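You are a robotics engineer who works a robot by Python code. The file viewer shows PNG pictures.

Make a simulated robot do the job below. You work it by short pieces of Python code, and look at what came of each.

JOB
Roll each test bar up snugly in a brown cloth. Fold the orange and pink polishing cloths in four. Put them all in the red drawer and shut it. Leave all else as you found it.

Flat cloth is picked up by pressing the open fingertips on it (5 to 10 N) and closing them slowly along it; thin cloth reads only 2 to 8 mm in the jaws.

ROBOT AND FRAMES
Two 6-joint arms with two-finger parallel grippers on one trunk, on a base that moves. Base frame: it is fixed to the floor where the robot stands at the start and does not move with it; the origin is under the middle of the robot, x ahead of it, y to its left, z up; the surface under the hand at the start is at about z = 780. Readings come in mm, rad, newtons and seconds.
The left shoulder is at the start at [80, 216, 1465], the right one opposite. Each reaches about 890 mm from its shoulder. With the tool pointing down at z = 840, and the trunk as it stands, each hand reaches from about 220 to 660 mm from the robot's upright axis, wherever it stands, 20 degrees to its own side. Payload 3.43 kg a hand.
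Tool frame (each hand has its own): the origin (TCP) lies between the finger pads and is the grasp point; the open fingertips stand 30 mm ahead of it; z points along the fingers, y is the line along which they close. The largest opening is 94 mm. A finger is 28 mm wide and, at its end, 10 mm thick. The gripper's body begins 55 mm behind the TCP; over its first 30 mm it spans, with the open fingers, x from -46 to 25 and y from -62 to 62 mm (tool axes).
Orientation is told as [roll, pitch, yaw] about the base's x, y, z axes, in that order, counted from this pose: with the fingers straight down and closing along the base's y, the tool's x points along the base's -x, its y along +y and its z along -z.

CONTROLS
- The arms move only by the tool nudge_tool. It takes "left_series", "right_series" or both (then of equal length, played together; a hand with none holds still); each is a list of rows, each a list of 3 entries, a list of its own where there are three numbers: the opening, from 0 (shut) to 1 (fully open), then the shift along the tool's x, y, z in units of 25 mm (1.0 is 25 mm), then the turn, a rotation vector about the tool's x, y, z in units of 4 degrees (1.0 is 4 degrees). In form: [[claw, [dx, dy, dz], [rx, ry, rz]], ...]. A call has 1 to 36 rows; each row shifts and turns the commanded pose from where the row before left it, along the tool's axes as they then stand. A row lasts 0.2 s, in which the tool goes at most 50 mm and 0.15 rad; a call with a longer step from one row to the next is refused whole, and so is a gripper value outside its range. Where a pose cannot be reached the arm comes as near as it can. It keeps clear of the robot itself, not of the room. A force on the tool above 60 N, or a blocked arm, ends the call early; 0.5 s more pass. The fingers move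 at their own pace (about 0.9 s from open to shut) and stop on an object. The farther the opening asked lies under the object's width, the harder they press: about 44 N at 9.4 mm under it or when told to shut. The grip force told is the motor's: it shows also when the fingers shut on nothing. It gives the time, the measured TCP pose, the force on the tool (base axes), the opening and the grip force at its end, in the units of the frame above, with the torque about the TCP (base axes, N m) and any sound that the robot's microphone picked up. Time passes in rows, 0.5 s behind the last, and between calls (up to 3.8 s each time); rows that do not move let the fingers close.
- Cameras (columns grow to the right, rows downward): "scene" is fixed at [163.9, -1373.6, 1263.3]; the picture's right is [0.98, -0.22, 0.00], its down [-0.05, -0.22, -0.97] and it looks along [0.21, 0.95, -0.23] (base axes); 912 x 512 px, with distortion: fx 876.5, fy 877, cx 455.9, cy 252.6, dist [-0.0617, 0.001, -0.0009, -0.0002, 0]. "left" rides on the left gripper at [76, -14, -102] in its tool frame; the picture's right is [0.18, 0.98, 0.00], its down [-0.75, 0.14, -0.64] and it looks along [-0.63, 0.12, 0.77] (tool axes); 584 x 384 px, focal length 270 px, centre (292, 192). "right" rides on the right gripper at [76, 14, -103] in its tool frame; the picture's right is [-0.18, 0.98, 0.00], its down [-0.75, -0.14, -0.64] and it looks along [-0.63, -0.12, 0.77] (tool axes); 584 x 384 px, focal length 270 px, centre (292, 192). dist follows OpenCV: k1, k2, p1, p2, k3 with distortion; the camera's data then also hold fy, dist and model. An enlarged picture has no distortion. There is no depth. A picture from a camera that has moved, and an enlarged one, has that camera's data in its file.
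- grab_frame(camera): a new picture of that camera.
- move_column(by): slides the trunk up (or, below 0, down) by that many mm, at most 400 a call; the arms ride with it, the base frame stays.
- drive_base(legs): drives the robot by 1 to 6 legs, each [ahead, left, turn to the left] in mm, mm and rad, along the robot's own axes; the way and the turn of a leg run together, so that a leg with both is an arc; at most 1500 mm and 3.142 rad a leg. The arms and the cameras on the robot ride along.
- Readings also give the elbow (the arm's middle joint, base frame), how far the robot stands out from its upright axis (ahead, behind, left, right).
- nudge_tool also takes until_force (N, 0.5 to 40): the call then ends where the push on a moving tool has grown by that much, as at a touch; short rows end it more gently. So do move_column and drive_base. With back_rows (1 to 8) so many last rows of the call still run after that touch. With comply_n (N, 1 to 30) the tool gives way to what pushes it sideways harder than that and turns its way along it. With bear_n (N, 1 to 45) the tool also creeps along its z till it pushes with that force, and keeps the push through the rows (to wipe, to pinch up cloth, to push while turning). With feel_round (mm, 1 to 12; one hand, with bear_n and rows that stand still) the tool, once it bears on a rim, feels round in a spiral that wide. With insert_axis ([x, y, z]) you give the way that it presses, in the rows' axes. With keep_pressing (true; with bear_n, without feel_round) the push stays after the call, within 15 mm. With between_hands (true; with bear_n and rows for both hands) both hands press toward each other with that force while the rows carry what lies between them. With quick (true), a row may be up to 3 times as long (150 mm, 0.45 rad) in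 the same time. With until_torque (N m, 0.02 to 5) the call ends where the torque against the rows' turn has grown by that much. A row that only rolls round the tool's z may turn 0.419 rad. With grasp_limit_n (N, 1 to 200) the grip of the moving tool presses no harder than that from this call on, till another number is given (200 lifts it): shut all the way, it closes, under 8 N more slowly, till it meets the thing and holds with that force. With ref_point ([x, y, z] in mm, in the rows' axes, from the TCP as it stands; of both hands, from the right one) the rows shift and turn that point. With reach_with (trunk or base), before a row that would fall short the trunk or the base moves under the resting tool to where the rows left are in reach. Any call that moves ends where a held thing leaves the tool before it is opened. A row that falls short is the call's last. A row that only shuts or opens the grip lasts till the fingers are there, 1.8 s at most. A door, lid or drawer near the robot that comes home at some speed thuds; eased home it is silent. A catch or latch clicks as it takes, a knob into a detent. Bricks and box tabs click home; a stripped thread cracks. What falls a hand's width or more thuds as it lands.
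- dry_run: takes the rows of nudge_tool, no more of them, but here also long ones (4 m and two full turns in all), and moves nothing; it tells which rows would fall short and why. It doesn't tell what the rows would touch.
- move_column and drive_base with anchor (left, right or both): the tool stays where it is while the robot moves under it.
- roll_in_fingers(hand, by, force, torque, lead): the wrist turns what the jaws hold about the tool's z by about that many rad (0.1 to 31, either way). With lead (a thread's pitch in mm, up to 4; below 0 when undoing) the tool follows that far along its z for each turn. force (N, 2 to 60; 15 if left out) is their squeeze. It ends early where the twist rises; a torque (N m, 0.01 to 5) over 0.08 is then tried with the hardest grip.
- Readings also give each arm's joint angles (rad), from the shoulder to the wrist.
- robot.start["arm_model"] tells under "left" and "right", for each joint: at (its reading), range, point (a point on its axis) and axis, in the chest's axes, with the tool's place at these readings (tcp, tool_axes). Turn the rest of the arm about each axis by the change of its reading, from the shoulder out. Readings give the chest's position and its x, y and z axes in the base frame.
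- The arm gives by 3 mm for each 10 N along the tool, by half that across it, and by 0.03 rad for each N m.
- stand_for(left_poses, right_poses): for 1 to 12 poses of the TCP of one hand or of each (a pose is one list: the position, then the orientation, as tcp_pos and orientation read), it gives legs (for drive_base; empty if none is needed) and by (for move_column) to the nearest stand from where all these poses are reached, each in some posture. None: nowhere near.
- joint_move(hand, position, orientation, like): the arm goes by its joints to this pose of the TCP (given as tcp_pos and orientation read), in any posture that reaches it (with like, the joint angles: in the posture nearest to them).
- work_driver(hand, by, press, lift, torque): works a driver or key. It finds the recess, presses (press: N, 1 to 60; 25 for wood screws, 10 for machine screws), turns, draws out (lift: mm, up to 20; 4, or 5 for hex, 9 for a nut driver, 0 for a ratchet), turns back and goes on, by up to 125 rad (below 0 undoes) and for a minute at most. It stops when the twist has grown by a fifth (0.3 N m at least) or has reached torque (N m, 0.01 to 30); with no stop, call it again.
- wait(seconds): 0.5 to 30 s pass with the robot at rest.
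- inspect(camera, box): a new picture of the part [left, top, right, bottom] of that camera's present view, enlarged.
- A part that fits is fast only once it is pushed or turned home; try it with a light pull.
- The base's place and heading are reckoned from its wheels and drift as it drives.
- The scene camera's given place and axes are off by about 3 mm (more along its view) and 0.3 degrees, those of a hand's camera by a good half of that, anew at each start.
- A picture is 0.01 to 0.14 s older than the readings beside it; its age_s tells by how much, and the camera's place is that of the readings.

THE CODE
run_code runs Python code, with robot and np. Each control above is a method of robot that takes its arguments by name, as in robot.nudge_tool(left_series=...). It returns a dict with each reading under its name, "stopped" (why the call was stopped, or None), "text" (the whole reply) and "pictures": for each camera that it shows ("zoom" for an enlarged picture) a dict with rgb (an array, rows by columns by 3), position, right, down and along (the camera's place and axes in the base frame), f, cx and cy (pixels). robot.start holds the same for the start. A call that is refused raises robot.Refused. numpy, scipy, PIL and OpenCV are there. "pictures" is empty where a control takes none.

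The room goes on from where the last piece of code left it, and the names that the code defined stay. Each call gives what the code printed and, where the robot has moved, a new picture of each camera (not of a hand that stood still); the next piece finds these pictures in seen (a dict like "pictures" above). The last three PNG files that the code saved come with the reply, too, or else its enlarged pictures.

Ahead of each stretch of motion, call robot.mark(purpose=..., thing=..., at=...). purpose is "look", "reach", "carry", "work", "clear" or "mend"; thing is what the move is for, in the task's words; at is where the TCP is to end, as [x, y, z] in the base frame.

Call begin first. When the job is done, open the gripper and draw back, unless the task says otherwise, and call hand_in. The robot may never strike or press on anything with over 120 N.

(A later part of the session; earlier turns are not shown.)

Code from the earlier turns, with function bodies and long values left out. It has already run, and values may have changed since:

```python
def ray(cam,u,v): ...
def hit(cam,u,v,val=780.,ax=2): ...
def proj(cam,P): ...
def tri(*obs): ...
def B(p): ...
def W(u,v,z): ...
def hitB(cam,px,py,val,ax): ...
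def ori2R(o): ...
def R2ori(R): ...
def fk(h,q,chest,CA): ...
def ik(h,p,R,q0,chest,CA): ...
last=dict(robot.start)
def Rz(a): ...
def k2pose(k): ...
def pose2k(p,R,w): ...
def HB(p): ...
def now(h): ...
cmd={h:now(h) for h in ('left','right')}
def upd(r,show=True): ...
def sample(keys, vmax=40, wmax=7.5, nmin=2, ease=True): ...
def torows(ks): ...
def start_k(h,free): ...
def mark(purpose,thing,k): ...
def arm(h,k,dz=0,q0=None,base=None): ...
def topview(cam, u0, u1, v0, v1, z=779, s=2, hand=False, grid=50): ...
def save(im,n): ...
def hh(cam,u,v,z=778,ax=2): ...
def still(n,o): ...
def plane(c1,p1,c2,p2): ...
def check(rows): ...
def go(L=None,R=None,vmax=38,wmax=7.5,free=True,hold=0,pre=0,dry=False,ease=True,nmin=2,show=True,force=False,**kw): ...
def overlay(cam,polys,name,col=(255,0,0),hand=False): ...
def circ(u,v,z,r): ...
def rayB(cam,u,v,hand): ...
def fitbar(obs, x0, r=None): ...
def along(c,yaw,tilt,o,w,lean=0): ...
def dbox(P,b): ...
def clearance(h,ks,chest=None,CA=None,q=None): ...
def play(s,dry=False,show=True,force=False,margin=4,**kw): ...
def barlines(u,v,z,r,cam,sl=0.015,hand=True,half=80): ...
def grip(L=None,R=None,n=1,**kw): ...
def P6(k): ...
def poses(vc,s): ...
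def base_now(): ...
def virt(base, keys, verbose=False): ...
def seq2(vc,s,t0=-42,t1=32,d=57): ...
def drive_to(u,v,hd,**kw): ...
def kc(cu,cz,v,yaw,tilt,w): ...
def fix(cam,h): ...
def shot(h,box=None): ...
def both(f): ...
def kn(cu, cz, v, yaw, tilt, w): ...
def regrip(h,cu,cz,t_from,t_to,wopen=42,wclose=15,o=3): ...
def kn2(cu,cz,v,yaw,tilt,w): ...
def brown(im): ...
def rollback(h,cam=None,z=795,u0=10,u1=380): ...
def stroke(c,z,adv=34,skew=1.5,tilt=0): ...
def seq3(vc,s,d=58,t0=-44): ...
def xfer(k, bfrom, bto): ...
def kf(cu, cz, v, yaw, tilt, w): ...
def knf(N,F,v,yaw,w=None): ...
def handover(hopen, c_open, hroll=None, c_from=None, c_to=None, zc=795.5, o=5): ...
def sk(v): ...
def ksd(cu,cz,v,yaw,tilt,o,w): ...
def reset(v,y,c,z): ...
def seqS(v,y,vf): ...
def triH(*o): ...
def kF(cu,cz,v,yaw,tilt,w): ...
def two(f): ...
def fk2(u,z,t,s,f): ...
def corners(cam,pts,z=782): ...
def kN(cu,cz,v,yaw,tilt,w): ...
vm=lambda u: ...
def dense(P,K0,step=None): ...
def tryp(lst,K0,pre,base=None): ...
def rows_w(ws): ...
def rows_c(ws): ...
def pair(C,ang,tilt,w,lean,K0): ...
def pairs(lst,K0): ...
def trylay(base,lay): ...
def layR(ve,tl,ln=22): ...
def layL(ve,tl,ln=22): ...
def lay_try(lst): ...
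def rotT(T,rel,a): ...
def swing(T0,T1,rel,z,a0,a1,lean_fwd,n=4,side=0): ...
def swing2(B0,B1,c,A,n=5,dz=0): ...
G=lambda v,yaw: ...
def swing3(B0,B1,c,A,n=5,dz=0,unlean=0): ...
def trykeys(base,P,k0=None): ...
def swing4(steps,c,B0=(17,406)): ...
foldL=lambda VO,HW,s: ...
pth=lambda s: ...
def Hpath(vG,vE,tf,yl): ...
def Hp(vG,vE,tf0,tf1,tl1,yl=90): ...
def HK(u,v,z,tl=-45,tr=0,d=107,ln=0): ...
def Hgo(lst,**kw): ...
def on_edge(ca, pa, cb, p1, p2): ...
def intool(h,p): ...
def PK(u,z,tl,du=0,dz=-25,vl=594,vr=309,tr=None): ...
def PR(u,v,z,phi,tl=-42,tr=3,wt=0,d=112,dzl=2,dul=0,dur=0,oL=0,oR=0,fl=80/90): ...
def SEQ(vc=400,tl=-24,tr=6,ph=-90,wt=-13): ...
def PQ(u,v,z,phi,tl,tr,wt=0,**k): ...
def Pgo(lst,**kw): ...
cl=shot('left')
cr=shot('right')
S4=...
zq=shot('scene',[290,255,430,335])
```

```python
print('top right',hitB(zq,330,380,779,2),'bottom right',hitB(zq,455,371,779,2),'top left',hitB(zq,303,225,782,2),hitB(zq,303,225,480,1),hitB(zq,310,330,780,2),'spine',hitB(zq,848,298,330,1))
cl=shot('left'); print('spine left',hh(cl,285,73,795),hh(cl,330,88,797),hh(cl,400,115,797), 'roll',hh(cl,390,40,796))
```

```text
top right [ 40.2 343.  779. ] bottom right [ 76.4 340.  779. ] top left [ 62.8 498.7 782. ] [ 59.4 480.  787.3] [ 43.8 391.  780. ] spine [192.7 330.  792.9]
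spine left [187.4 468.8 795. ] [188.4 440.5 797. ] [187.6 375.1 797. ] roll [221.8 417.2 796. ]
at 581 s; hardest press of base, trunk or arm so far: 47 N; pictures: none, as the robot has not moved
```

```python
b=base_now(); kl=now('left'); kr=now('right'); print(b,kl,kr)
for du,dz in [(0,0),(0,-60),(0,-100),(0,-140),(60,-60),(100,0)]:
    print(du,dz,virt([b[0]+du,b[1],b[2]+dz,b[3]],{'left':[kl,kl,kl],'right':[kr,[160,346,807,0,15,6,0],[168,346,804,0,32,6,0]]}))
```

```text
[-449.7  398.2 1425.3   -0.1] [ 154.2  453.2  809.8 -167.    -5.8  -23.1    2.7] [150.1 346.6 808.   -1.7  -5.1   6.1   2.3]
0 0 ['right hand would fall short: row 2, 3 (row 2: the arm is stretched; short by 10.0 mm and 0.175 rad; the last pose is in reach with the trunk moved by ']
0 -60 ['right hand would fall short: row 3 (row 3: the arm is stretched; short by 20.0 mm and 0.314 rad']
0 -100 ['right hand would fall short: row 3 (row 3: the arm is stretched; short by 17.0 mm and 0.244 rad; the last pose is in reach with the trunk moved by -25']
0 -140 ['right hand would fall short: row 3 (row 3: the arm is stretched; short by 12.0 mm and 0.192 rad; the last pose is in reach with the trunk moved by -20']
60 -60 ['right hand would fall short: row 3 (row 3: the arm is stretched; short by 8.0 mm and 0.122 rad; the last pose is in reach with the trunk moved by -100']
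100 0 ['right hand would fall short: row 3 (row 3: the arm is stretched; short by 8.0 mm and 0.122 rad; the last pose is in reach with the trunk moved by -100']
at 581 s; hardest press of base, trunk or arm so far: 47 N; pictures: scene
```

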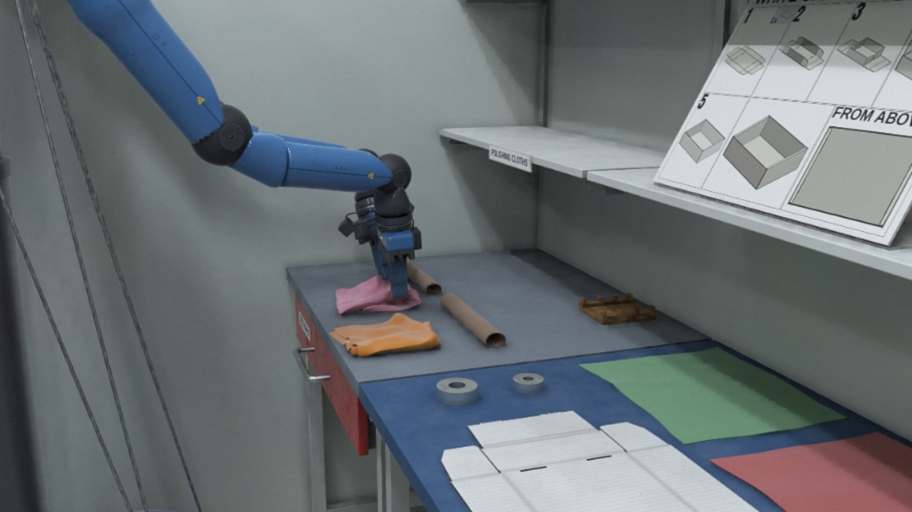

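```python
for ti in [0,6,12,18]:
    print(ti,virt(list(b),{'left':[kl,kl,kl],'right':[kr,[154,344,810,0,ti/2,26,0],[168,341,810,0,ti,44,0]]}))
```

```text
0 ['right hand would fall short: row 3 (row 3: the arm is stretched; short by 7.0 mm and 0.105 rad; the last pose is in reach with the trunk moved by -150']
6 ['right hand would fall short: row 3 (row 3: the arm is stretched; short by 15.0 mm and 0.209 rad; the last pose is in reach with the trunk moved by -15']
12 ['right hand would fall short: row 3 (row 3: the arm is stretched; short by 21.0 mm and 0.332 rad; the last pose is in reach with the trunk moved by -10']
18 ['right hand would fall short: row 2, 3 (row 2: the arm is stretched; short by 3.0 mm and 0.07 rad; the last pose is in reach with the trunk moved by -1']
at 581 s; hardest press of base, trunk or arm so far: 47 N; pictures: scene
```

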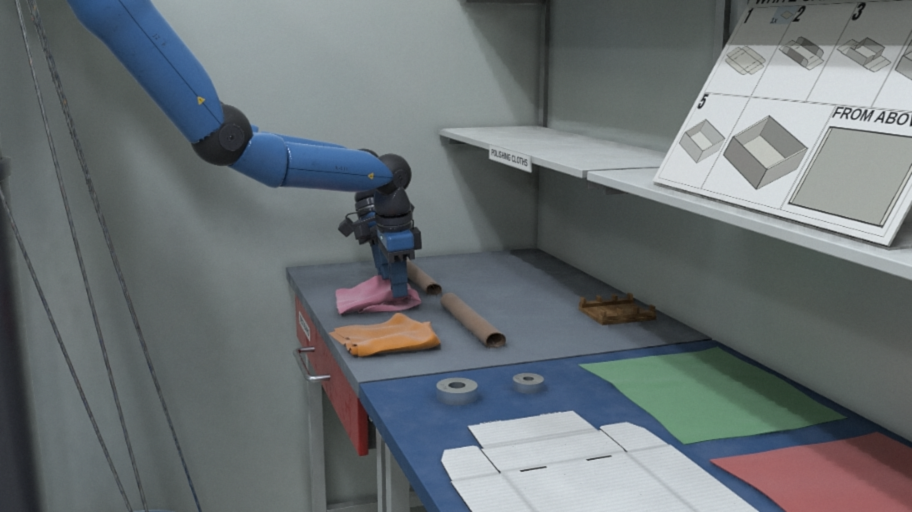

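```python
for du,dz in [(0,-150),(0,-175),(60,-150)]:
  for ti,ln in [(6,40),(14,35),(20,25)]:
    print(du,dz,ti,ln,[x[:90] for x in virt([b[0]+du,b[1],b[2]+dz,b[3]],{'left':[kl,kl,kl+[6,0,0,0,0,0,0]],'right':[kr,[154,344,810,0,ti/2,ln/2,0],[168,341,810,0,ti,ln,0]]})])
for dz in [0,-75,-150,-175]:
    ch=np.array(last['chest position'],float)+[0,0,dz]
    w,out=clearance('left',[kl],chest=ch); w2,o2=clearance('right',[kr,[168,341,810,0,10,40,0]],chest=ch); print(dz,np.round(out[0][0],2),w,w2)
```

```text
0 -150 6 40 ['every row is in reach']
0 -150 14 35 ['every row is in reach']
0 -150 20 25 ['every row is in reach']
0 -175 6 40 ['every row is in reach']
0 -175 14 35 ['every row is in reach']
0 -175 20 25 ['every row is in reach']
60 -150 6 40 ['every row is in reach']
60 -150 14 35 ['every row is in reach']
60 -150 20 25 ['every row is in reach']
0 [-0.1  0.5  0.   0.9  0.4 -1.2 -2.9] [(77.3, ('upperarm', 'wallL'), 0), (82.5, ('body', 'bench'), 0), (111.5, ('fore', 'wallL'), 0)] [(48.2, ('body', 'bench'), 1), (93.6, ('wrist', 'bench'), 1), (132.3, ('cam', 'bench'), 1)]
-75 [-0.1  0.4  0.   1.2  0.4 -1.5 -2.8] [(77.3, ('upperarm', 'wallL'), 0), (82.5, ('body', 'bench'), 0), (109.6, ('fore', 'wallL'), 0)] [(48.2, ('body', 'bench'), 1), (93.6, ('wrist', 'bench'), 1), (115.7, ('fore', 'label'), 1)]
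-150 [-0.1  0.5  0.   1.4  0.4 -1.7 -2.7] [(77.3, ('upperarm', 'wallL'), 0), (82.5, ('body', 'bench'), 0), (110.3, ('fore', 'wallL'), 0)] [(48.2, ('body', 'bench'), 1), (93.6, ('wrist', 'bench'), 1), (115.7, ('fore', 'label'), 1)]
-175 [-0.1  0.5  0.   1.5  0.4 -1.8 -2.6] [(77.3, ('upperarm', 'wallL'), 0), (82.5, ('body', 'bench'), 0), (111.0, ('fore', 'wallL'), 0)] [(48.2, ('body', 'bench'), 1), (93.6, ('wrist', 'bench'), 1), (115.7, ('fore', 'label'), 1)]
at 581 s; hardest press of base, trunk or arm so far: 47 N; pictures: scene
```

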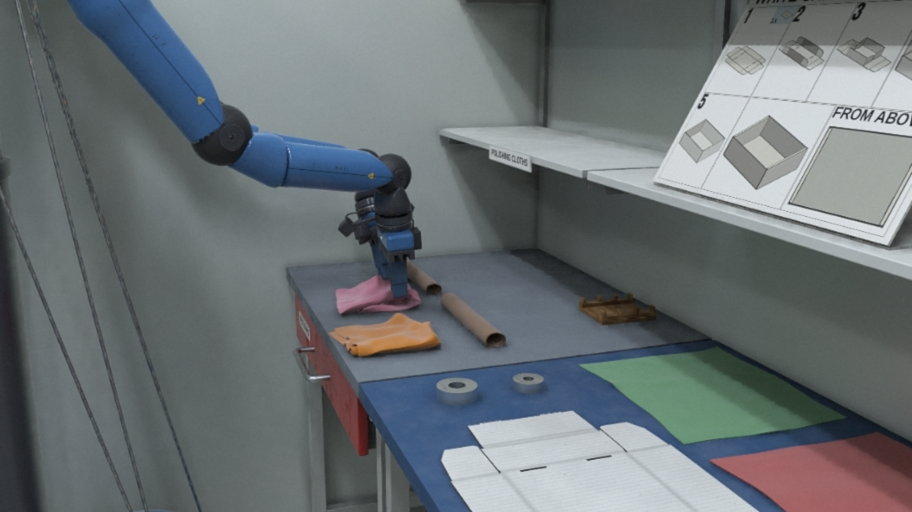

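```python
mark('work','pink polishing cloth: even the second fold',[166,342,810,0,16,32,0])
upd(robot.move_column(by=-150,anchor='both'))
for h in cmd: cmd[h][:6]=now(h)[:6]
kl=now('left'); kl[6]=0
r=go(L=[kl+[2,0,0,0,0,0,0],kl+[7,0,-2,0,0,0,0]],R=[[153,344,812,0,8,22,0],[166,342,811,0,17,32,0]],vmax=5,wmax=5,hold=1)
zq=shot('scene',[305,255,445,335]); save(zq['rgb'],'zq')
```

```text
t 584.1 stopped: None chest z 1275.1
  left [ 154.3  453.   809.8 -166.9   -5.8  -23.1    2.7] F [ 0.6  0.3 -0.7] grip 22.3
  right [150.3 346.8 809.2  -1.6  -5.1   6.1   2.3] F [-1.   1.   0.7] grip 23.6
t 586.7 stopped: None chest z 1275.2
  left [ 160.7  453.2  807.5 -167.    -5.7  -23.2    2.7] F [-1.6 -1.8  0.7] grip 22.5
  right [165.6 342.  810.1  -0.2  16.7  31.9   2.3] F [-0.5  2.3 -1.2] grip 22.8
at 587 s; hardest press of base, trunk or arm so far: 47 N; pictures: scene, right, left, zq.png
```

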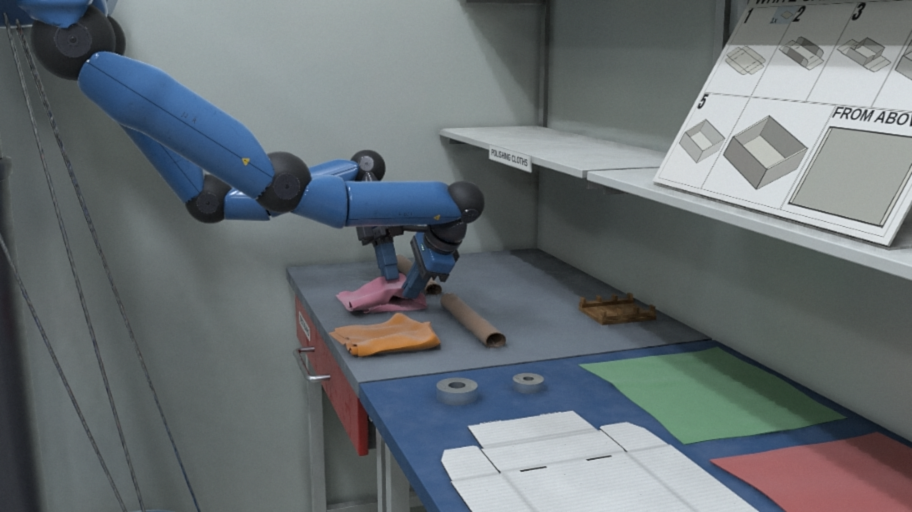

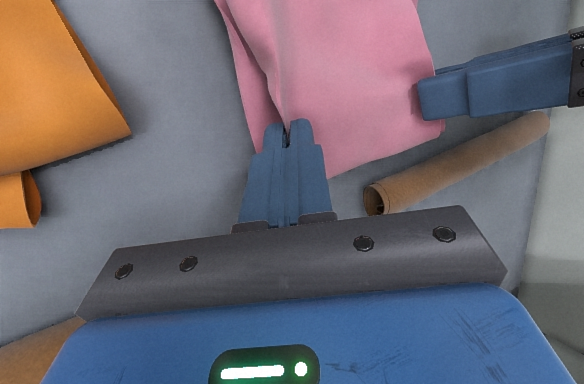

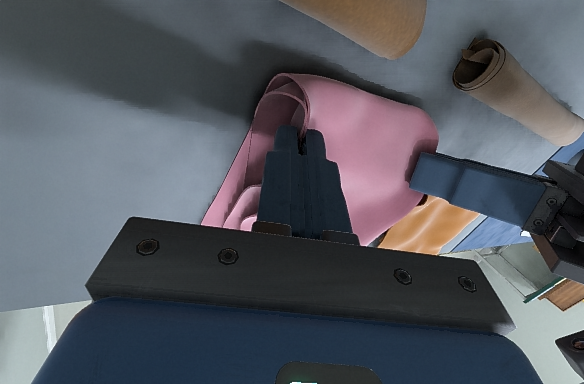

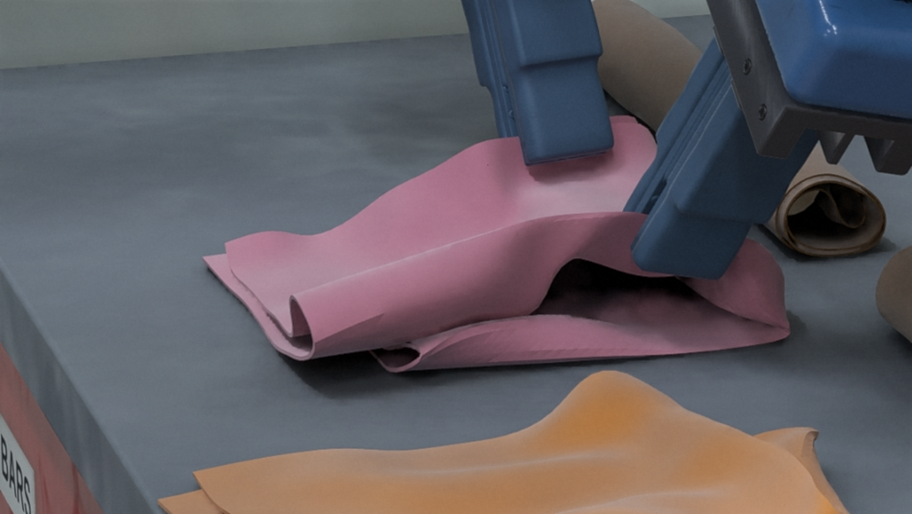

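```python
kl=now('left'); kl[6]=0
r=go(L=[kl+[4,0,-4,0,0,0,0]],R=[[177,342,805,0,19,28,0]],vmax=4,wmax=4,hold=1)
zq=shot('scene',[315,255,445,330]); save(zq['rgb'],'zq')
```

```text
t 588.2 stopped: None chest z 1275.1
  left [ 164.8  452.2  803.4 -167.    -5.7  -23.2    2.7] F [-1.  -2.6  0. ] grip 22.4
  right [176.7 341.6 804.3  -0.1  19.   27.9   2.3] F [-1.9  3.7  0.6] grip 22.5
at 588 s; hardest press of base, trunk or arm so far: 47 N; pictures: scene, right, left, zq.png
```

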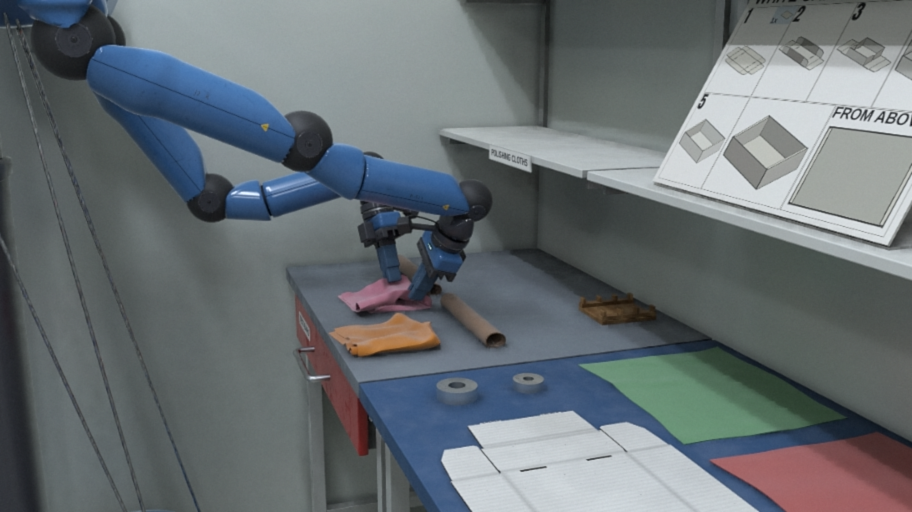

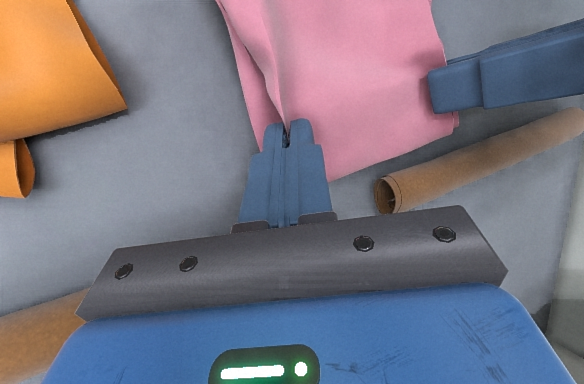

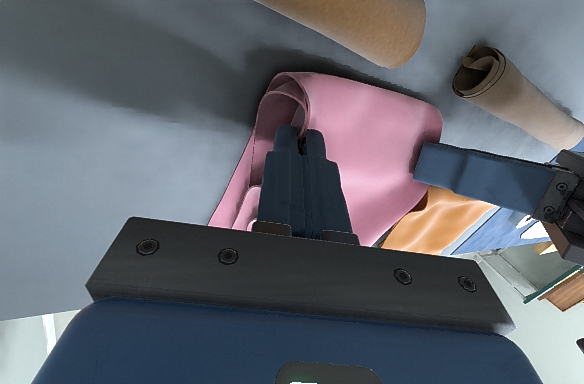

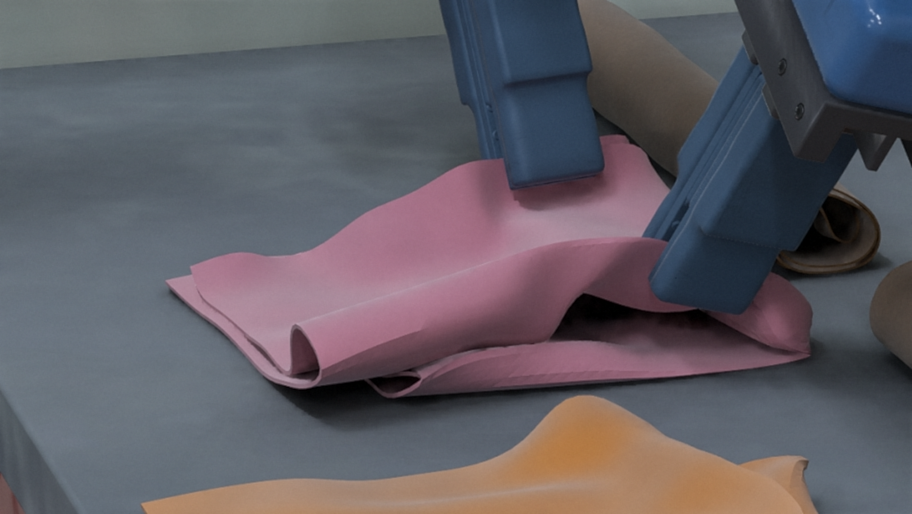

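```python
mark('clear','pink polishing cloth',[150,310,870,20,-5,15,20])
grip(L=15,R=18)
kl=now('left')
L=[[kl[0],kl[1]+10,kl[2]+20,kl[3],kl[4],kl[5],15],[kl[0]-12,kl[1]+25,kl[2]+62,-158,-10,-18,18]]
R=[[176,331,825,0,15,28,18],[160,312,868,10,0,20,20]]
r=go(L=L,R=R,vmax=[10,18],wmax=5)
zq=shot('scene',[315,255,445,330]); save(zq['rgb'],'zq')
cl=shot('left'); cr=shot('right')
a=topview(cl,20,260,290,530,z=785,s=2.4,hand=True); b2=topview(cr,20,260,290,530,z=785,s=2.4,hand=True)
save(np.hstack([a,b2]),'tv')
```

```text
t 589.1 stopped: None chest z 1275.2
  left [ 164.7  453.4  803.5 -166.9   -5.7  -23.2   14.7] F [-1.3 -0.7 -1.2] grip 0.1
  right [177.2 341.5 804.6  -0.1  19.   27.9  18.3] F [-1.2  0.5 -1.3] grip 0.0
  > left_mean force: [-1.22, -1.4, -0.65]
  > right_mean force: [-2.06, 2.0, -0.4]
t 591.2 stopped: None chest z 1275.2
  left [ 153.1  477.9  865.5 -157.9  -10.3  -18.    17.7] F [ 1.2  1.  -1.3] grip 0.1
  right [159.6 311.8 868.   10.5   0.1  20.   18.3] F [-2.   0.7 -1.5] grip 0.1
at 591 s; hardest press of base, trunk or arm so far: 47 N; pictures: scene, right, left, zq.png, tv.png
```

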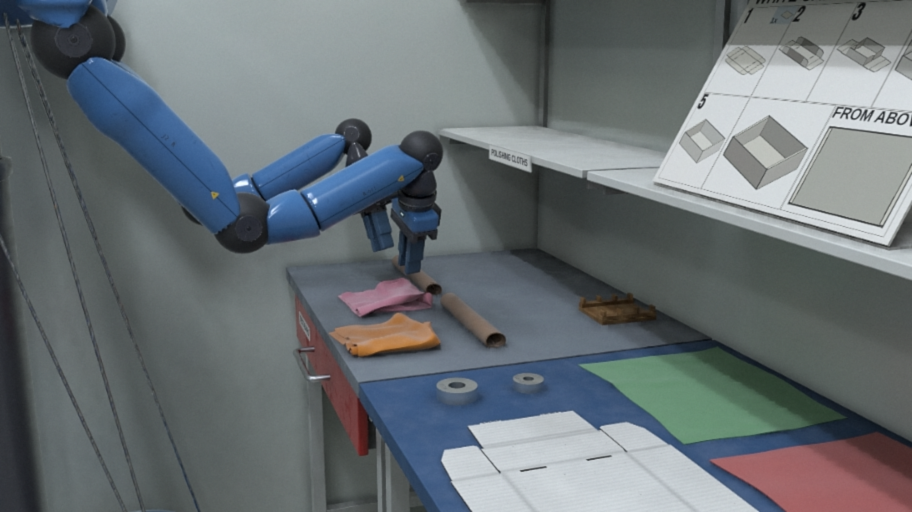

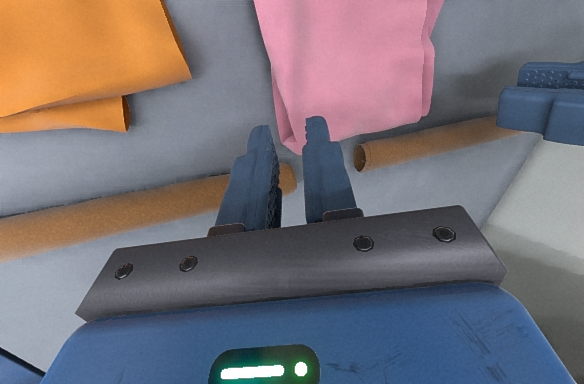

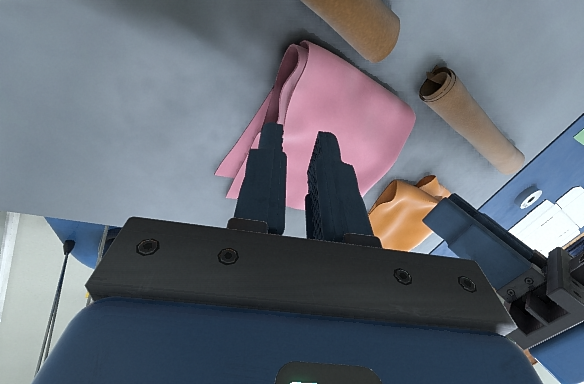

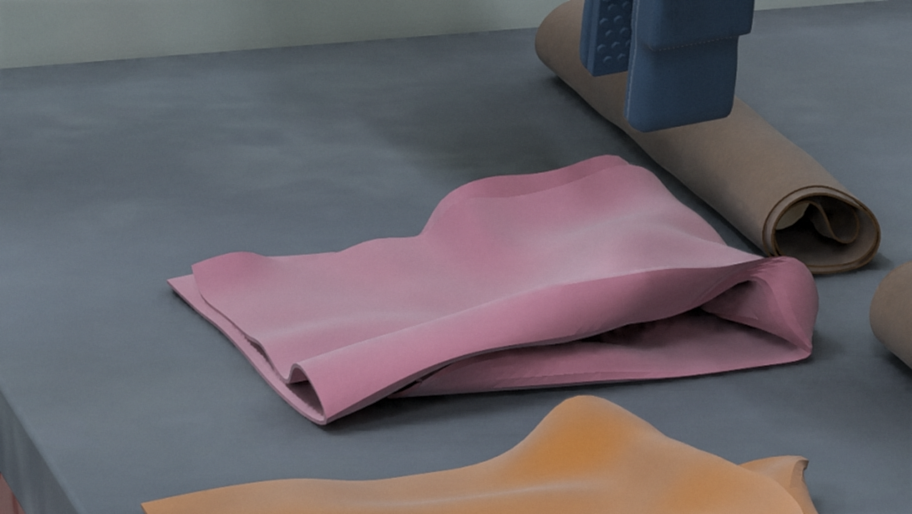

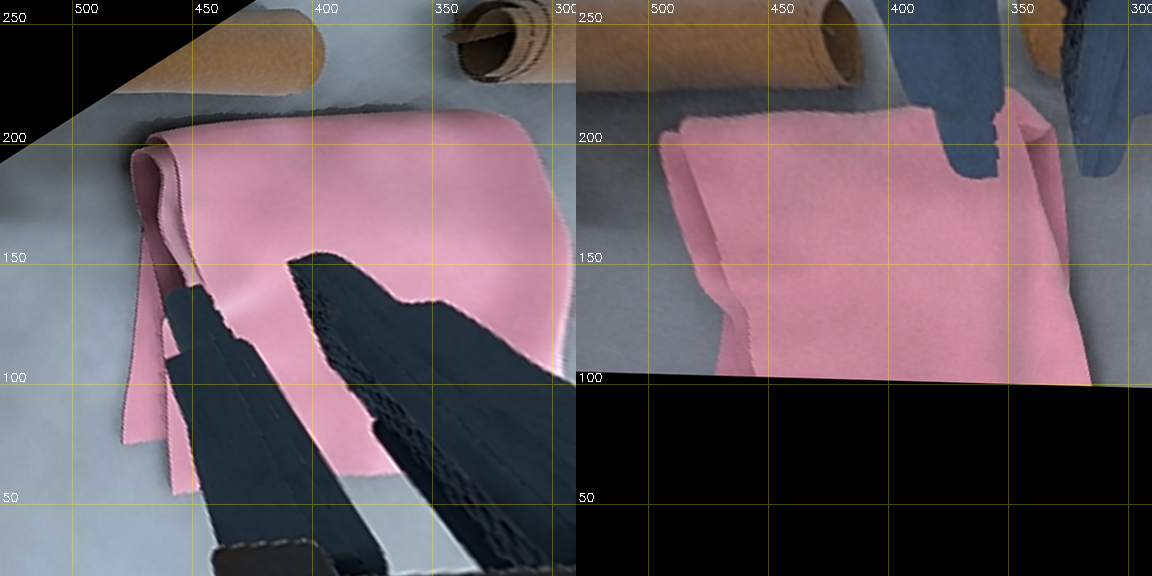

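```python
b=base_now(); kl=now('left'); kr=now('right')
def short(x): return [t.replace('hand would fall short','').replace('the arm ','')[:95] for t in x]
def chain(base,Ls,Rs):
    # from a neutral pose, through all keys
    L0=[base[0]+480,base[1]+200,900,-90,-35,0,40]; R0=[base[0]+480,base[1]-200,900,90,-35,0,40]
    return trykeys(base,dict(L=[[base[0]+520,base[1]+150,900,-125,-20,0,40],L0]+Ls,R=[[base[0]+520,base[1]-150,900,50,-20,0,40],R0]+Rs),(kl+[base[0]-b[0],base[1]-b[1],base[2]-b[2],0,0,0,0],kr+[base[0]-b[0],base[1]-b[1],base[2]-b[2],0,0,0,0]))
def two_(u,vc,z,t,w=0,d=106): return [u,vc+d/2,z,-90,t,0,w],[u,vc-d/2,z,90,t,0,w]
for base in [[-570,398,1275,0],[-570,330,1275,0],[-600,330,1275,0]]:
    for name,ks in [('orange',[two_(-20,179,757,-38,80),two_(-4,179,788,-46),two_(-90,190,770,-45),two_(-150,200,675,-30)]),('pink',[two_(90,398,790,-45,20),two_(-20,398,757,-38,80),two_(-4,398,788,-46),two_(-150,410,675,-30)])]:
        print(base,name,chain(base,[k[0] for k in ks],[k[1] for k in ks]))
    print(base,'rolls',chain(base,[[232,535,783,-90,-35,0,50],[100,535,860,-90,-30,0,30],[-150,558,760,-10,-5,0,30],[-170,558,665,0,0,0,30]],[[243,214,783,90,-35,0,50],[100,200,860,90,-30,0,30],[-150,98,760,10,-5,0,30],[-170,98,665,0,0,0,30]]))
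```

```text
[-570, 398, 1275, 0] orange (35, ["left : row 32, 33, 34, 35 (row 32: would meet the robot's body; short by 14.0 mm and 0.0 rad", 'right : row 5, 6, 7, 8 (row 5: joint 5 at its end (1 is at the shoulder); short by 15.0 mm and 0.105 rad; anot'])
[-570, 398, 1275, 0] pink (35, ['right : row 5, 6, 7, 8 (row 5: joint 5 at its end (1 is at the shoulder); short by 21.0 mm and 0.14 rad; anoth'])
[-570, 398, 1275, 0] rolls (35, ['right : row 4, 5, 6 (row 4: joint 5 at its end (1 is at the shoulder); short by 27.0 mm and 0.209 rad; another'])
[-570, 330, 1275, 0] orange (35, ['right : row 5, 6, 31, 32 (row 5: joint 5 at its end (1 is at the shoulder); short by 15.0 mm and 0.105 rad; an'])
[-570, 330, 1275, 0] pink (35, ['right : row 5, 6, 7, 8 (row 5: joint 5 at its end (1 is at the shoulder); short by 21.0 mm and 0.14 rad; anoth'])
[-570, 330, 1275, 0] rolls (35, ['right : row 4, 5, 6 (row 4: joint 5 at its end (1 is at the shoulder); short by 28.0 mm and 0.209 rad; another'])
[-600, 330, 1275, 0] orange (35, ['right : row 5, 6, 32, 33 (row 5: joint 5 at its end (1 is at the shoulder); short by 15.0 mm and 0.105 rad; an'])
[-600, 330, 1275, 0] pink (35, ['right : row 4, 5, 6, 7, 8 (row 4: joint 5 at its end (1 is at the shoulder); short by 13.0 mm and 0.087 rad; a'])
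[-600, 330, 1275, 0] rolls (35, ['right : row 4, 5, 6, 19, 20 (row 4: joint 5 at its end (1 is at the shoulder); short by 28.0 mm and 0.209 rad;'])
at 591 s; hardest press of base, trunk or arm so far: 47 N; pictures: scene
```

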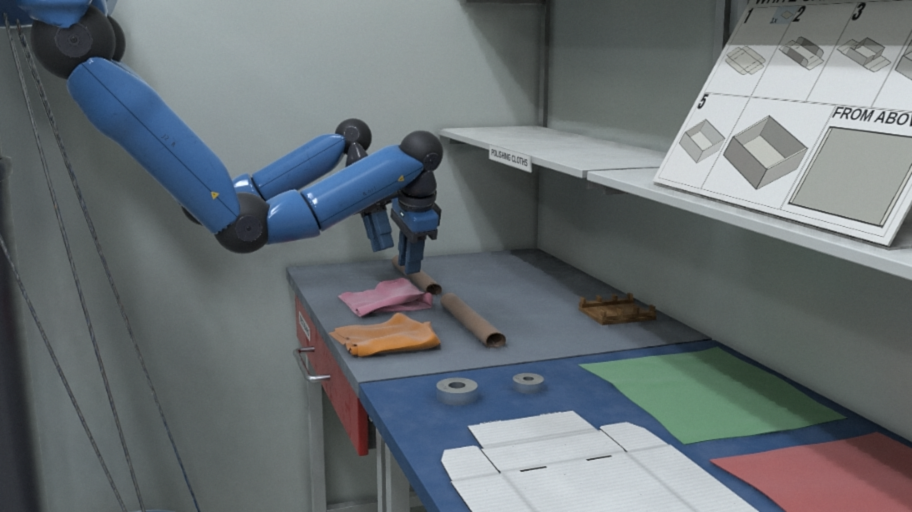

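```python
for bu in [-570,-600]:
  for t1 in [-30,-15,0]:
    base=[bu,330,1275,0]; off=np.array([bu-b[0],330-b[1],0,0,0,0,0])
    R=[[-20,260,840,50,-25,5,30],[-70,300,740,90,-40,0,36],[-31,311,684,90,-40,0,10]]+[[u,311,683,90,-40+(t1+40)*min(1,(-31-u)/250),0,10] for u in [-100,-170,-240,-280,-320,-360,-400]]
    L=[[0,520,860,-125,-25,-5,20],[-20,540,860,-90,-35,0,20]]+[[-20,540,860,-90,-35,0,20]]*8
    print(bu,t1,short(virt(base,{'left':[kl+off]+L,'right':[kr+off]+R})))
zq=shot('scene',[280,330,380,400]); save(zq['rgb'],'zq')
print([ln for ln in robot.wait.__doc__.split('\n')][:1] if robot.wait.__doc__ else '', {k:last[k] for k in last if 'stand' in k or 'outline' in k})
```

```text
-570 -30 ["right : row 8, 9, 10, 11 (row 8: would meet the robot's body; short by 12.0 mm and 0.017 rad"]
-570 -15 ["right : row 10, 11 (row 10: would meet the robot's body; short by 34.0 mm and 0.0 rad"]
-570 0 ["right : row 11 (row 11: would meet the robot's body; short by 14.0 mm and 0.0 rad"]
-600 -30 ["right : row 9, 10, 11 (row 9: would meet the robot's body; short by 21.0 mm and 0.0 rad"]
-600 -15 ["right : row 10, 11 (row 10: would meet the robot's body; short by 4.0 mm and 0.0 rad"]
-600 0 ['every row is in reach']
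 {'stands out': [670.0, 370.0, 330.0, 350.0]}
at 591 s; hardest press of base, trunk or arm so far: 47 N; pictures: scene, zq.png
```

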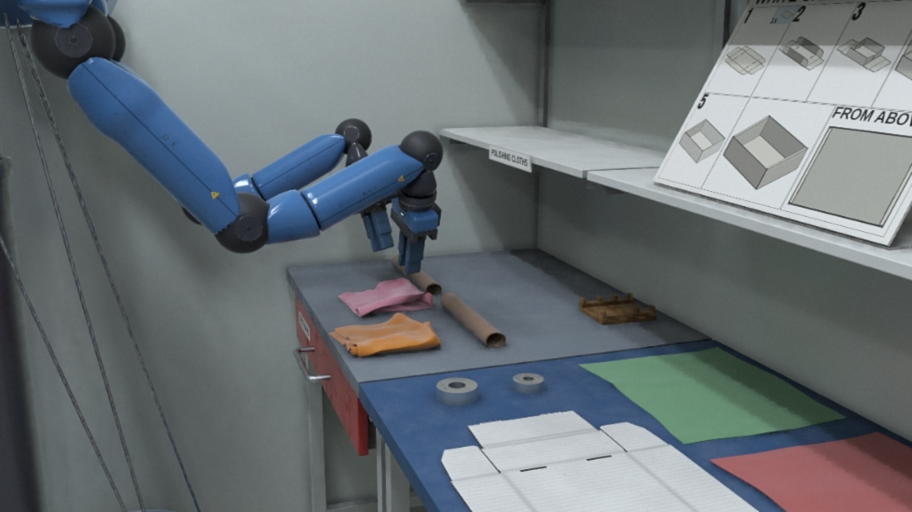

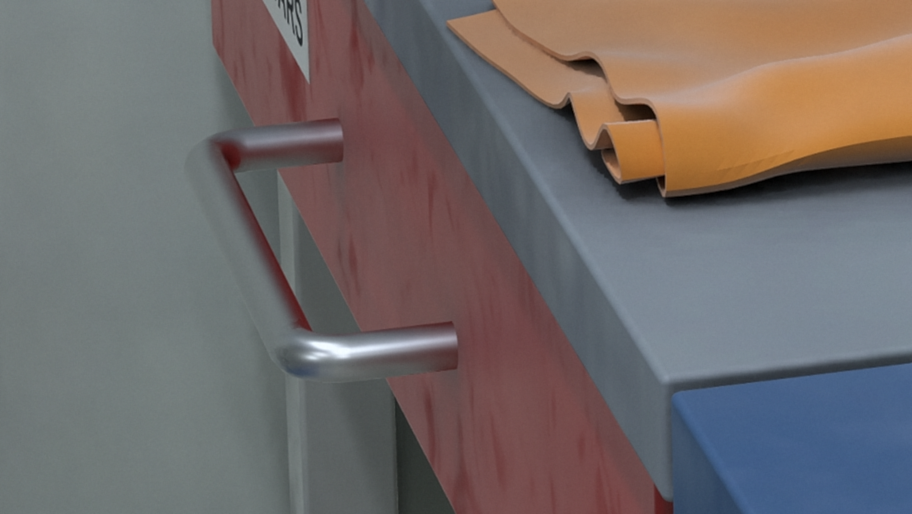

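```python
def cam_from(k,h='left'):
    p,R=k2pose(k)
    if h=='left': o=[76,-14,-102]; r_=[0.18,0.98,0]; d_=[-0.75,0.14,-0.64]; a_=[-0.63,0.12,0.77]
    else: o=[76,14,-103]; r_=[-0.18,0.98,0]; d_=[-0.75,-0.14,-0.64]; a_=[-0.63,-0.12,0.77]
    return dict(position=p+R@o,right=R@r_,down=R@d_,along=R@a_,f=270,cx=292,cy=192)
c0=cam_from([-83.7,453.1,956.9,-172.5,-3.8,-28.,2.7])
for p in [(250,192),(355,212),(385,240)]: print(p,[hh(c0,*p,z).round(0).tolist() for z in (0,200,400)])
print('base rim',[hh(c0,*p,150).round(0).tolist() for p in [(140,30),(250,100),(130,198),(30,80)]])
print('handle',hitB(zq,457,346,-2,0),hitB(zq,342,140,-2,0))
```

```text
(250, 192) [[-951.0, -123.0, 0.0], [-776.0, 1.0, 200.0], [-601.0, 125.0, 400.0]]
(355, 212) [[-1263.0, -1172.0, 0.0], [-1030.0, -851.0, 200.0], [-796.0, -531.0, 400.0]]
(385, 240) [[-1821.0, -2009.0, 0.0], [-1483.0, -1531.0, 200.0], [-1145.0, -1053.0, 400.0]]
base rim [[-215.0, 442.0, 150.0], [-366.0, 82.0, 150.0], [-804.0, 477.0, 150.0], [-388.0, 688.0, 150.0]]
handle [ -2.  236.2 699.4] [ -2.  398.6 696.8]
at 591 s; hardest press of base, trunk or arm so far: 47 N; pictures: none, as the robot has not moved
```

```python
mark('reach','red drawer handle',[-72,317,728,90,-42,0,36])
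drive_to(-572,330,0)
cmd['left'][6]=18; cmd['right'][6]=18
L=[[15,440,860,-135,-25,-10,20],[0,470,850,-105,-35,-3,22],[0,470,845,-90,-40,0,24]]
R=[[-10,255,848,35,-20,12,24],[-62,290,790,70,-35,3,32],[-72,317,730,90,-42,0,36]]
go(L=L,R=R,vmax=30,dry=True);
```

```text
leg [-122.2  -68.3] 0.001196239807765162
t 593.1 stopped: None chest z 1275.2
  left [  31.8  412.5  865.6 -157.8  -10.3  -18.1   17.7] F [ 1.6  0.2 -0.8] grip 0.0
  right [ 39.  246.4 868.   10.5   0.2  20.   18.3] F [-1.1 -0.7 -0.7] grip 0.1
base [-570.6  331.5 1275.2    0. ]
left clearance [(131.9, ('body', 'bench'), 14), (143.8, ('upperarm', 'wallL'), 0), (149.6, ('wrist', 'bench'), 14)] ikerr 0.0 q_end [-0.22, 0.03, 0.0, 2.01, -0.15, -1.36, -1.37]
right clearance [(94.3, ('body', 'bench'), 14), (126.6, ('wrist', 'bench'), 14), (152.2, ('cam', 'bench'), 14)] ikerr 0.0 q_end [-0.65, -0.07, 0.0, 1.74, -0.48, -1.1, -0.82]
rows 15 reach ok
at 593 s; hardest press of base, trunk or arm so far: 47 N; pictures: scene, right, left
```

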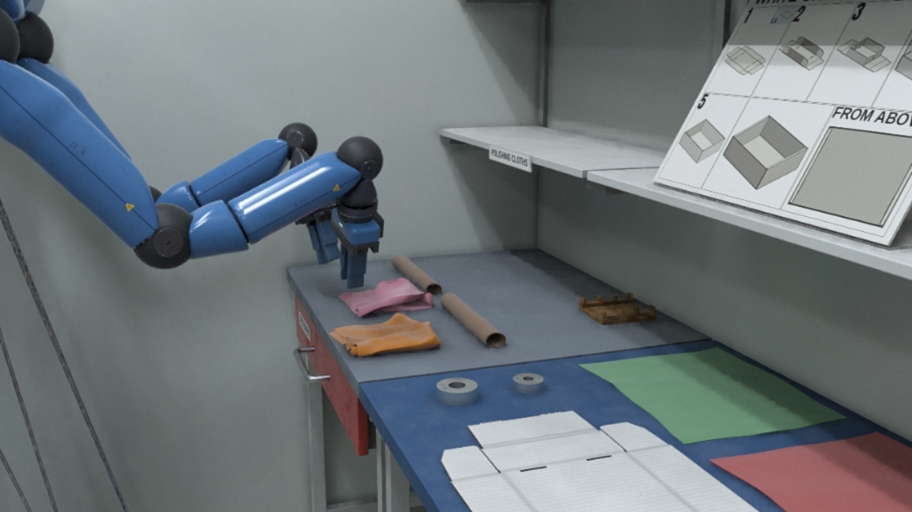

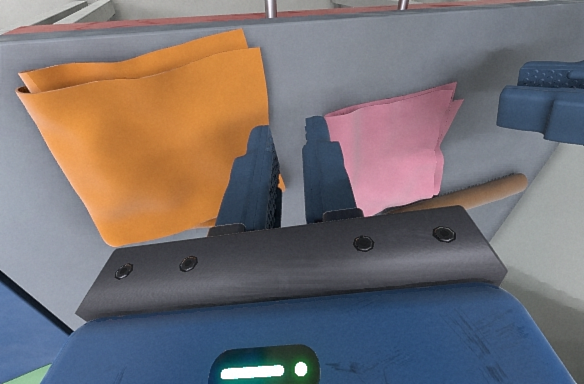

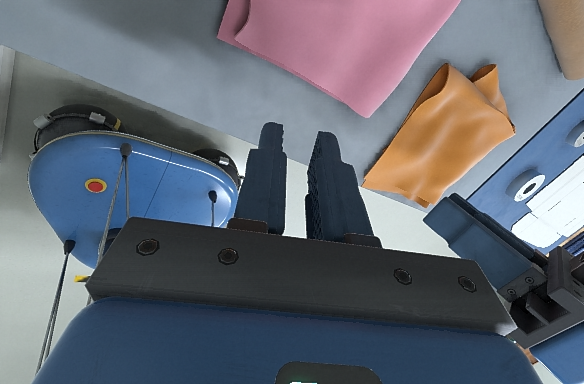

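```python
cl=shot('left'); cr=shot('right'); keepL,keepR=cl,cr
a=topview(cr,-40,240,80,520,z=783,s=2.2,hand=True); save(a,'tv')
print('edge',[hh(cr,*p,779).round(1).tolist() for p in [(50,38),(300,23),(480,13)]],[hh(cl,*p,779).round(1).tolist() for p in [(60,72),(200,135)]])
r=go(L=L,R=R,vmax=30)
zq=shot('scene',[230,290,380,410]); save(zq['rgb'],'zq')
```

```text
edge [[-5.9, 129.0, 779.0], [-5.9, 284.9, 779.0], [-5.4, 458.9, 779.0]] [[-11.5, 526.3, 779.0], [-18.3, 437.2, 779.0]]
t 597.2 stopped: None chest z 1275.2
  left [  0.1 469.3 845.3 -89.9 -39.9   0.3  23.7] F [ 1.2  1.7 -1.7] grip 0.1
  right [-72.  316.2 730.6  90.  -42.1   0.1  34.3] F [0.8 0.7 2.3] grip 0.2
at 597 s; hardest press of base, trunk or arm so far: 47 N; pictures: scene, right, left, tv.png, zq.png
```

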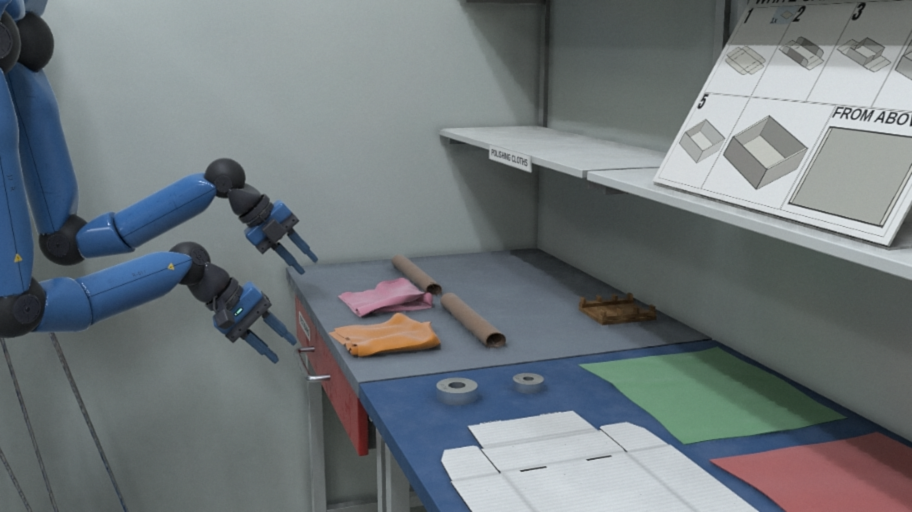

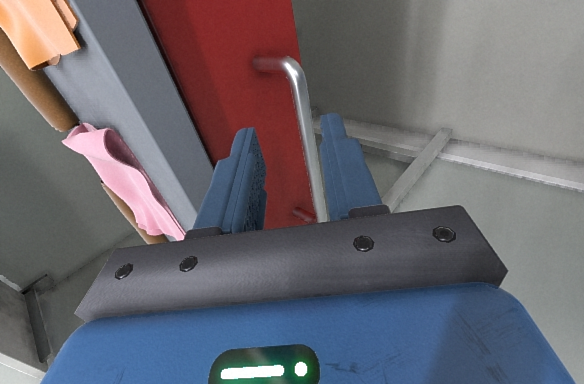

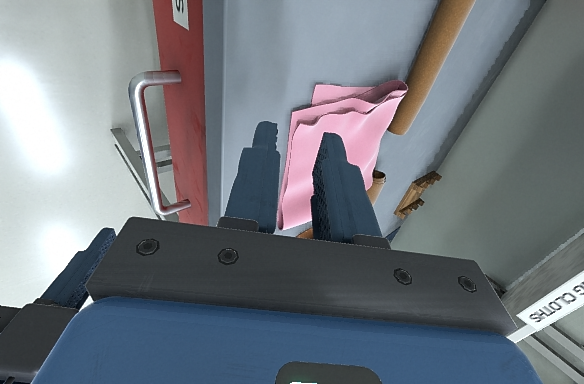

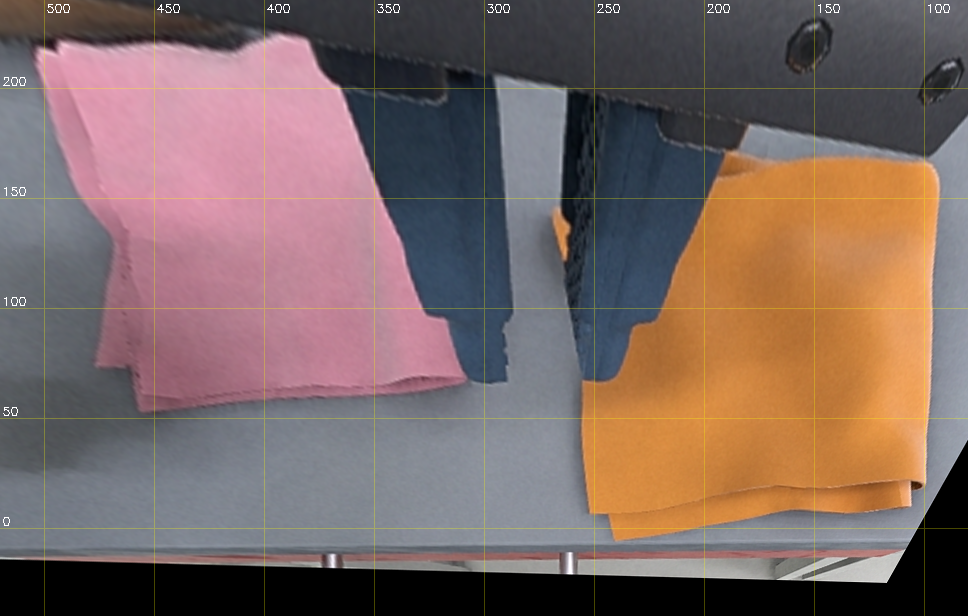

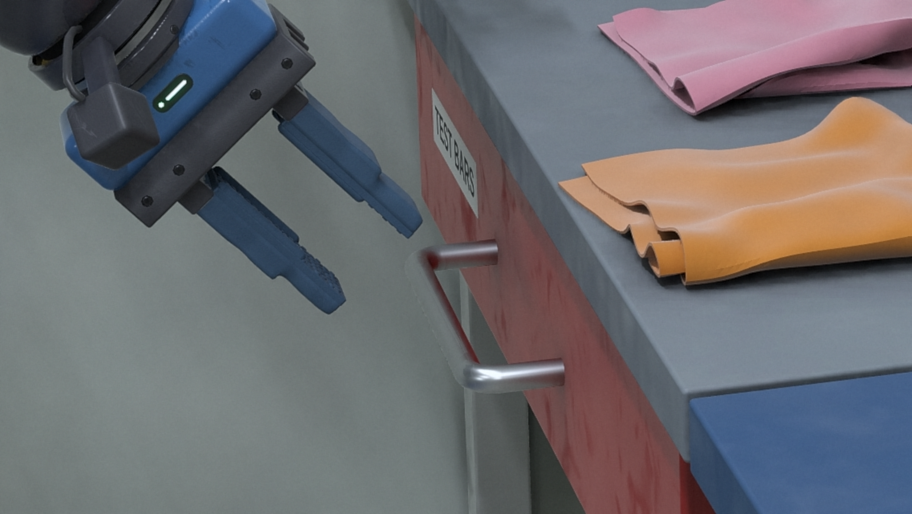

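```python
cl=shot('left'); cr=shot('right')
print('root -v',triH((cr,256,65),(cl,190,204)),triH((cr,256,65),(zq,563,373)))
print('root +v',triH((cr,296,213),(cl,180,76)),triH((cl,180,76),(zq,497,252)))
print('corner -v',triH((cr,291,66),(cl,160,210)),triH((cr,291,66),(zq,472,377)))
print('corner +v',triH((cl,136,82),(zq,420,262)))
print('bar',on_edge(cl,(147,150),cr,(299,85),(322,215)),on_edge(cr,(310,150),cl,(136,95),(156,200)))
print('front top/bottom',hitB(cr,205,150,-4,0),hitB(cr,297,40,-4,0))
```

```text
root -v (array([  2.3, 291.9, 683.6]), [0.3, 0.3]) (array([  8.3, 293.8, 677.2]), [1.1, 1.1])
root +v (array([  1.8, 452. , 681.8]), [1.1, 1.1]) (array([  5.3, 450. , 678.2]), [0.9, 0.9])
corner -v (array([-31.8, 292.9, 679.3]), [1.0, 1.0]) (array([-31.3, 292.4, 680. ]), [0.1, 0.1])
corner +v (array([-31.9, 446.9, 678.3]), [1.9, 1.9])
bar [-34.8 379.  678. ] [-35.5 359.7 679.6]
front top/bottom [ -4.  326.7 751.1] [ -4.  286.3 641.1]
at 597 s; hardest press of base, trunk or arm so far: 47 N; pictures: none, as the robot has not moved
```

```python
cs=shot('scene'); print('front corners',[hitB(cs,*p,6.5,0).round(0).tolist() for p in [(359,454),(296,337),(295,297)]])
def kB(ub,t,w=0,v=345,dep=11,zb=680):
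    a=np.radians(t); return [ub-dep*np.sin(a),v,zb-dep*np.cos(a),90,t,0,w]
mark('reach','red drawer handle',kB(-34,-42))
r=go(R=[kB(-34,-42,33,v=341,dep=-18),kB(-34,-42,32)],vmax=[18,10],hold=1)
zq=shot('scene',[265,330,365,410]); save(zq['rgb'],'zq')
```

```text
front corners [[7.0, 50.0, 639.0], [6.0, 709.0, 620.0], [7.0, 696.0, 719.0]]
t 599.3 stopped: None chest z 1275.2
  left [ -0.7 469.6 845.  -89.9 -39.9   0.3  23.7] F [ 1.5  2.1 -1.2] grip 0.1
  right [-25.6 345.1 671.7  89.9 -42.1   0.   31.3] F [-0.7  1.1  1.7] grip 0.1
at 599 s; hardest press of base, trunk or arm so far: 47 N; pictures: scene, right, zq.png
```

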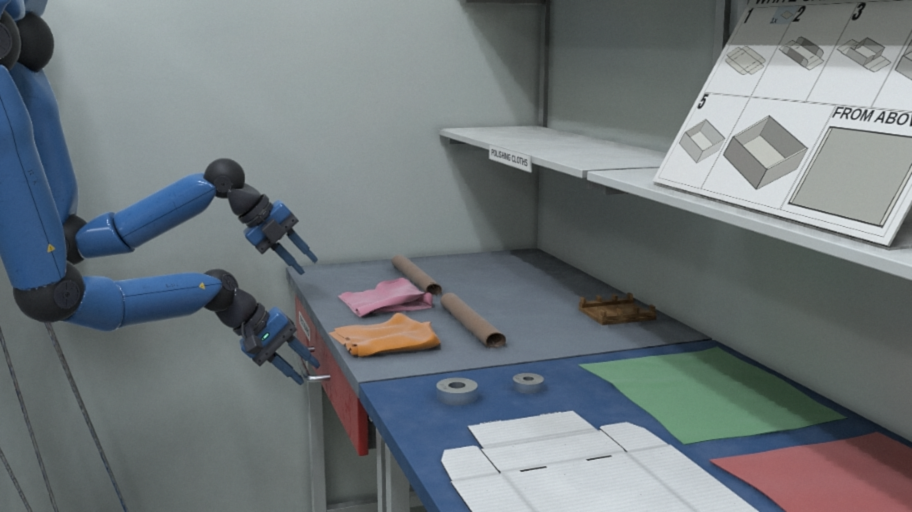

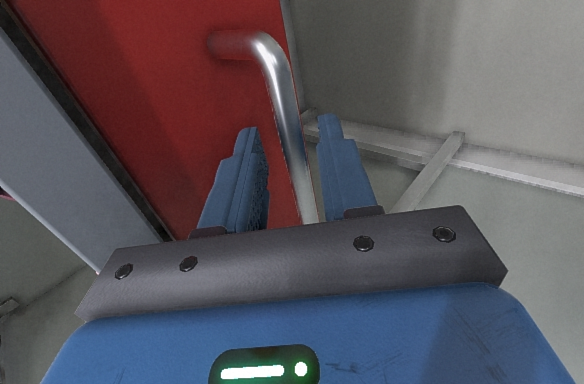

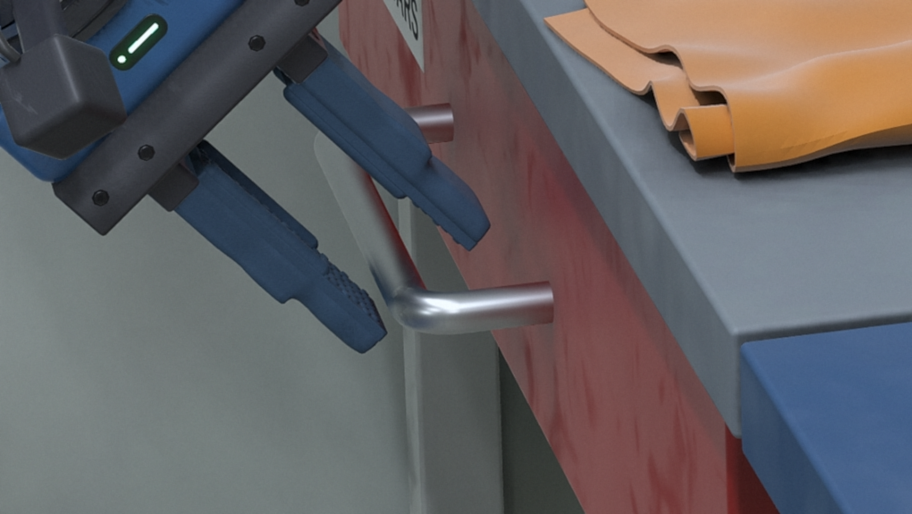

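```python
grip(R=0,grasp_limit_n=35)
mark('work','red drawer: pull open',kB(-364,-8))
r=go(R=[kB(-154,-30)],vmax=12,wmax=3,until_force=38,free=False)
zq=shot('scene',[170,290,390,480]); save(zq['rgb'],'zq')
```

```text
t 600.3 stopped: None chest z 1275.1
  left [ -0.8 469.6 845.1 -89.9 -39.9   0.3  23.7] F [ 1.2  2.3 -1.4] grip 0.1
  right [-26.1 345.1 670.8  90.4 -42.   -0.   11.8] F [0.1 1.2 2.4] grip 34.7
  > left_mean force: [1.26, 2.32, -1.23]
  > right_mean force: [-0.54, 0.92, 1.89]
t 605.4 stopped: None chest z 1275.2
  left [  0.4 469.1 844.2 -89.9 -39.8   0.3  23.7] F [ 0.1  1.5 -0.8] grip 0.0
  right [-141.3  344.2  670.1   90.3  -30.8   -0.4   11.8] F [16.1 -2.2  0. ] grip 34.5
at 605 s; hardest press of base, trunk or arm so far: 47 N; pictures: scene, right, zq.png
```

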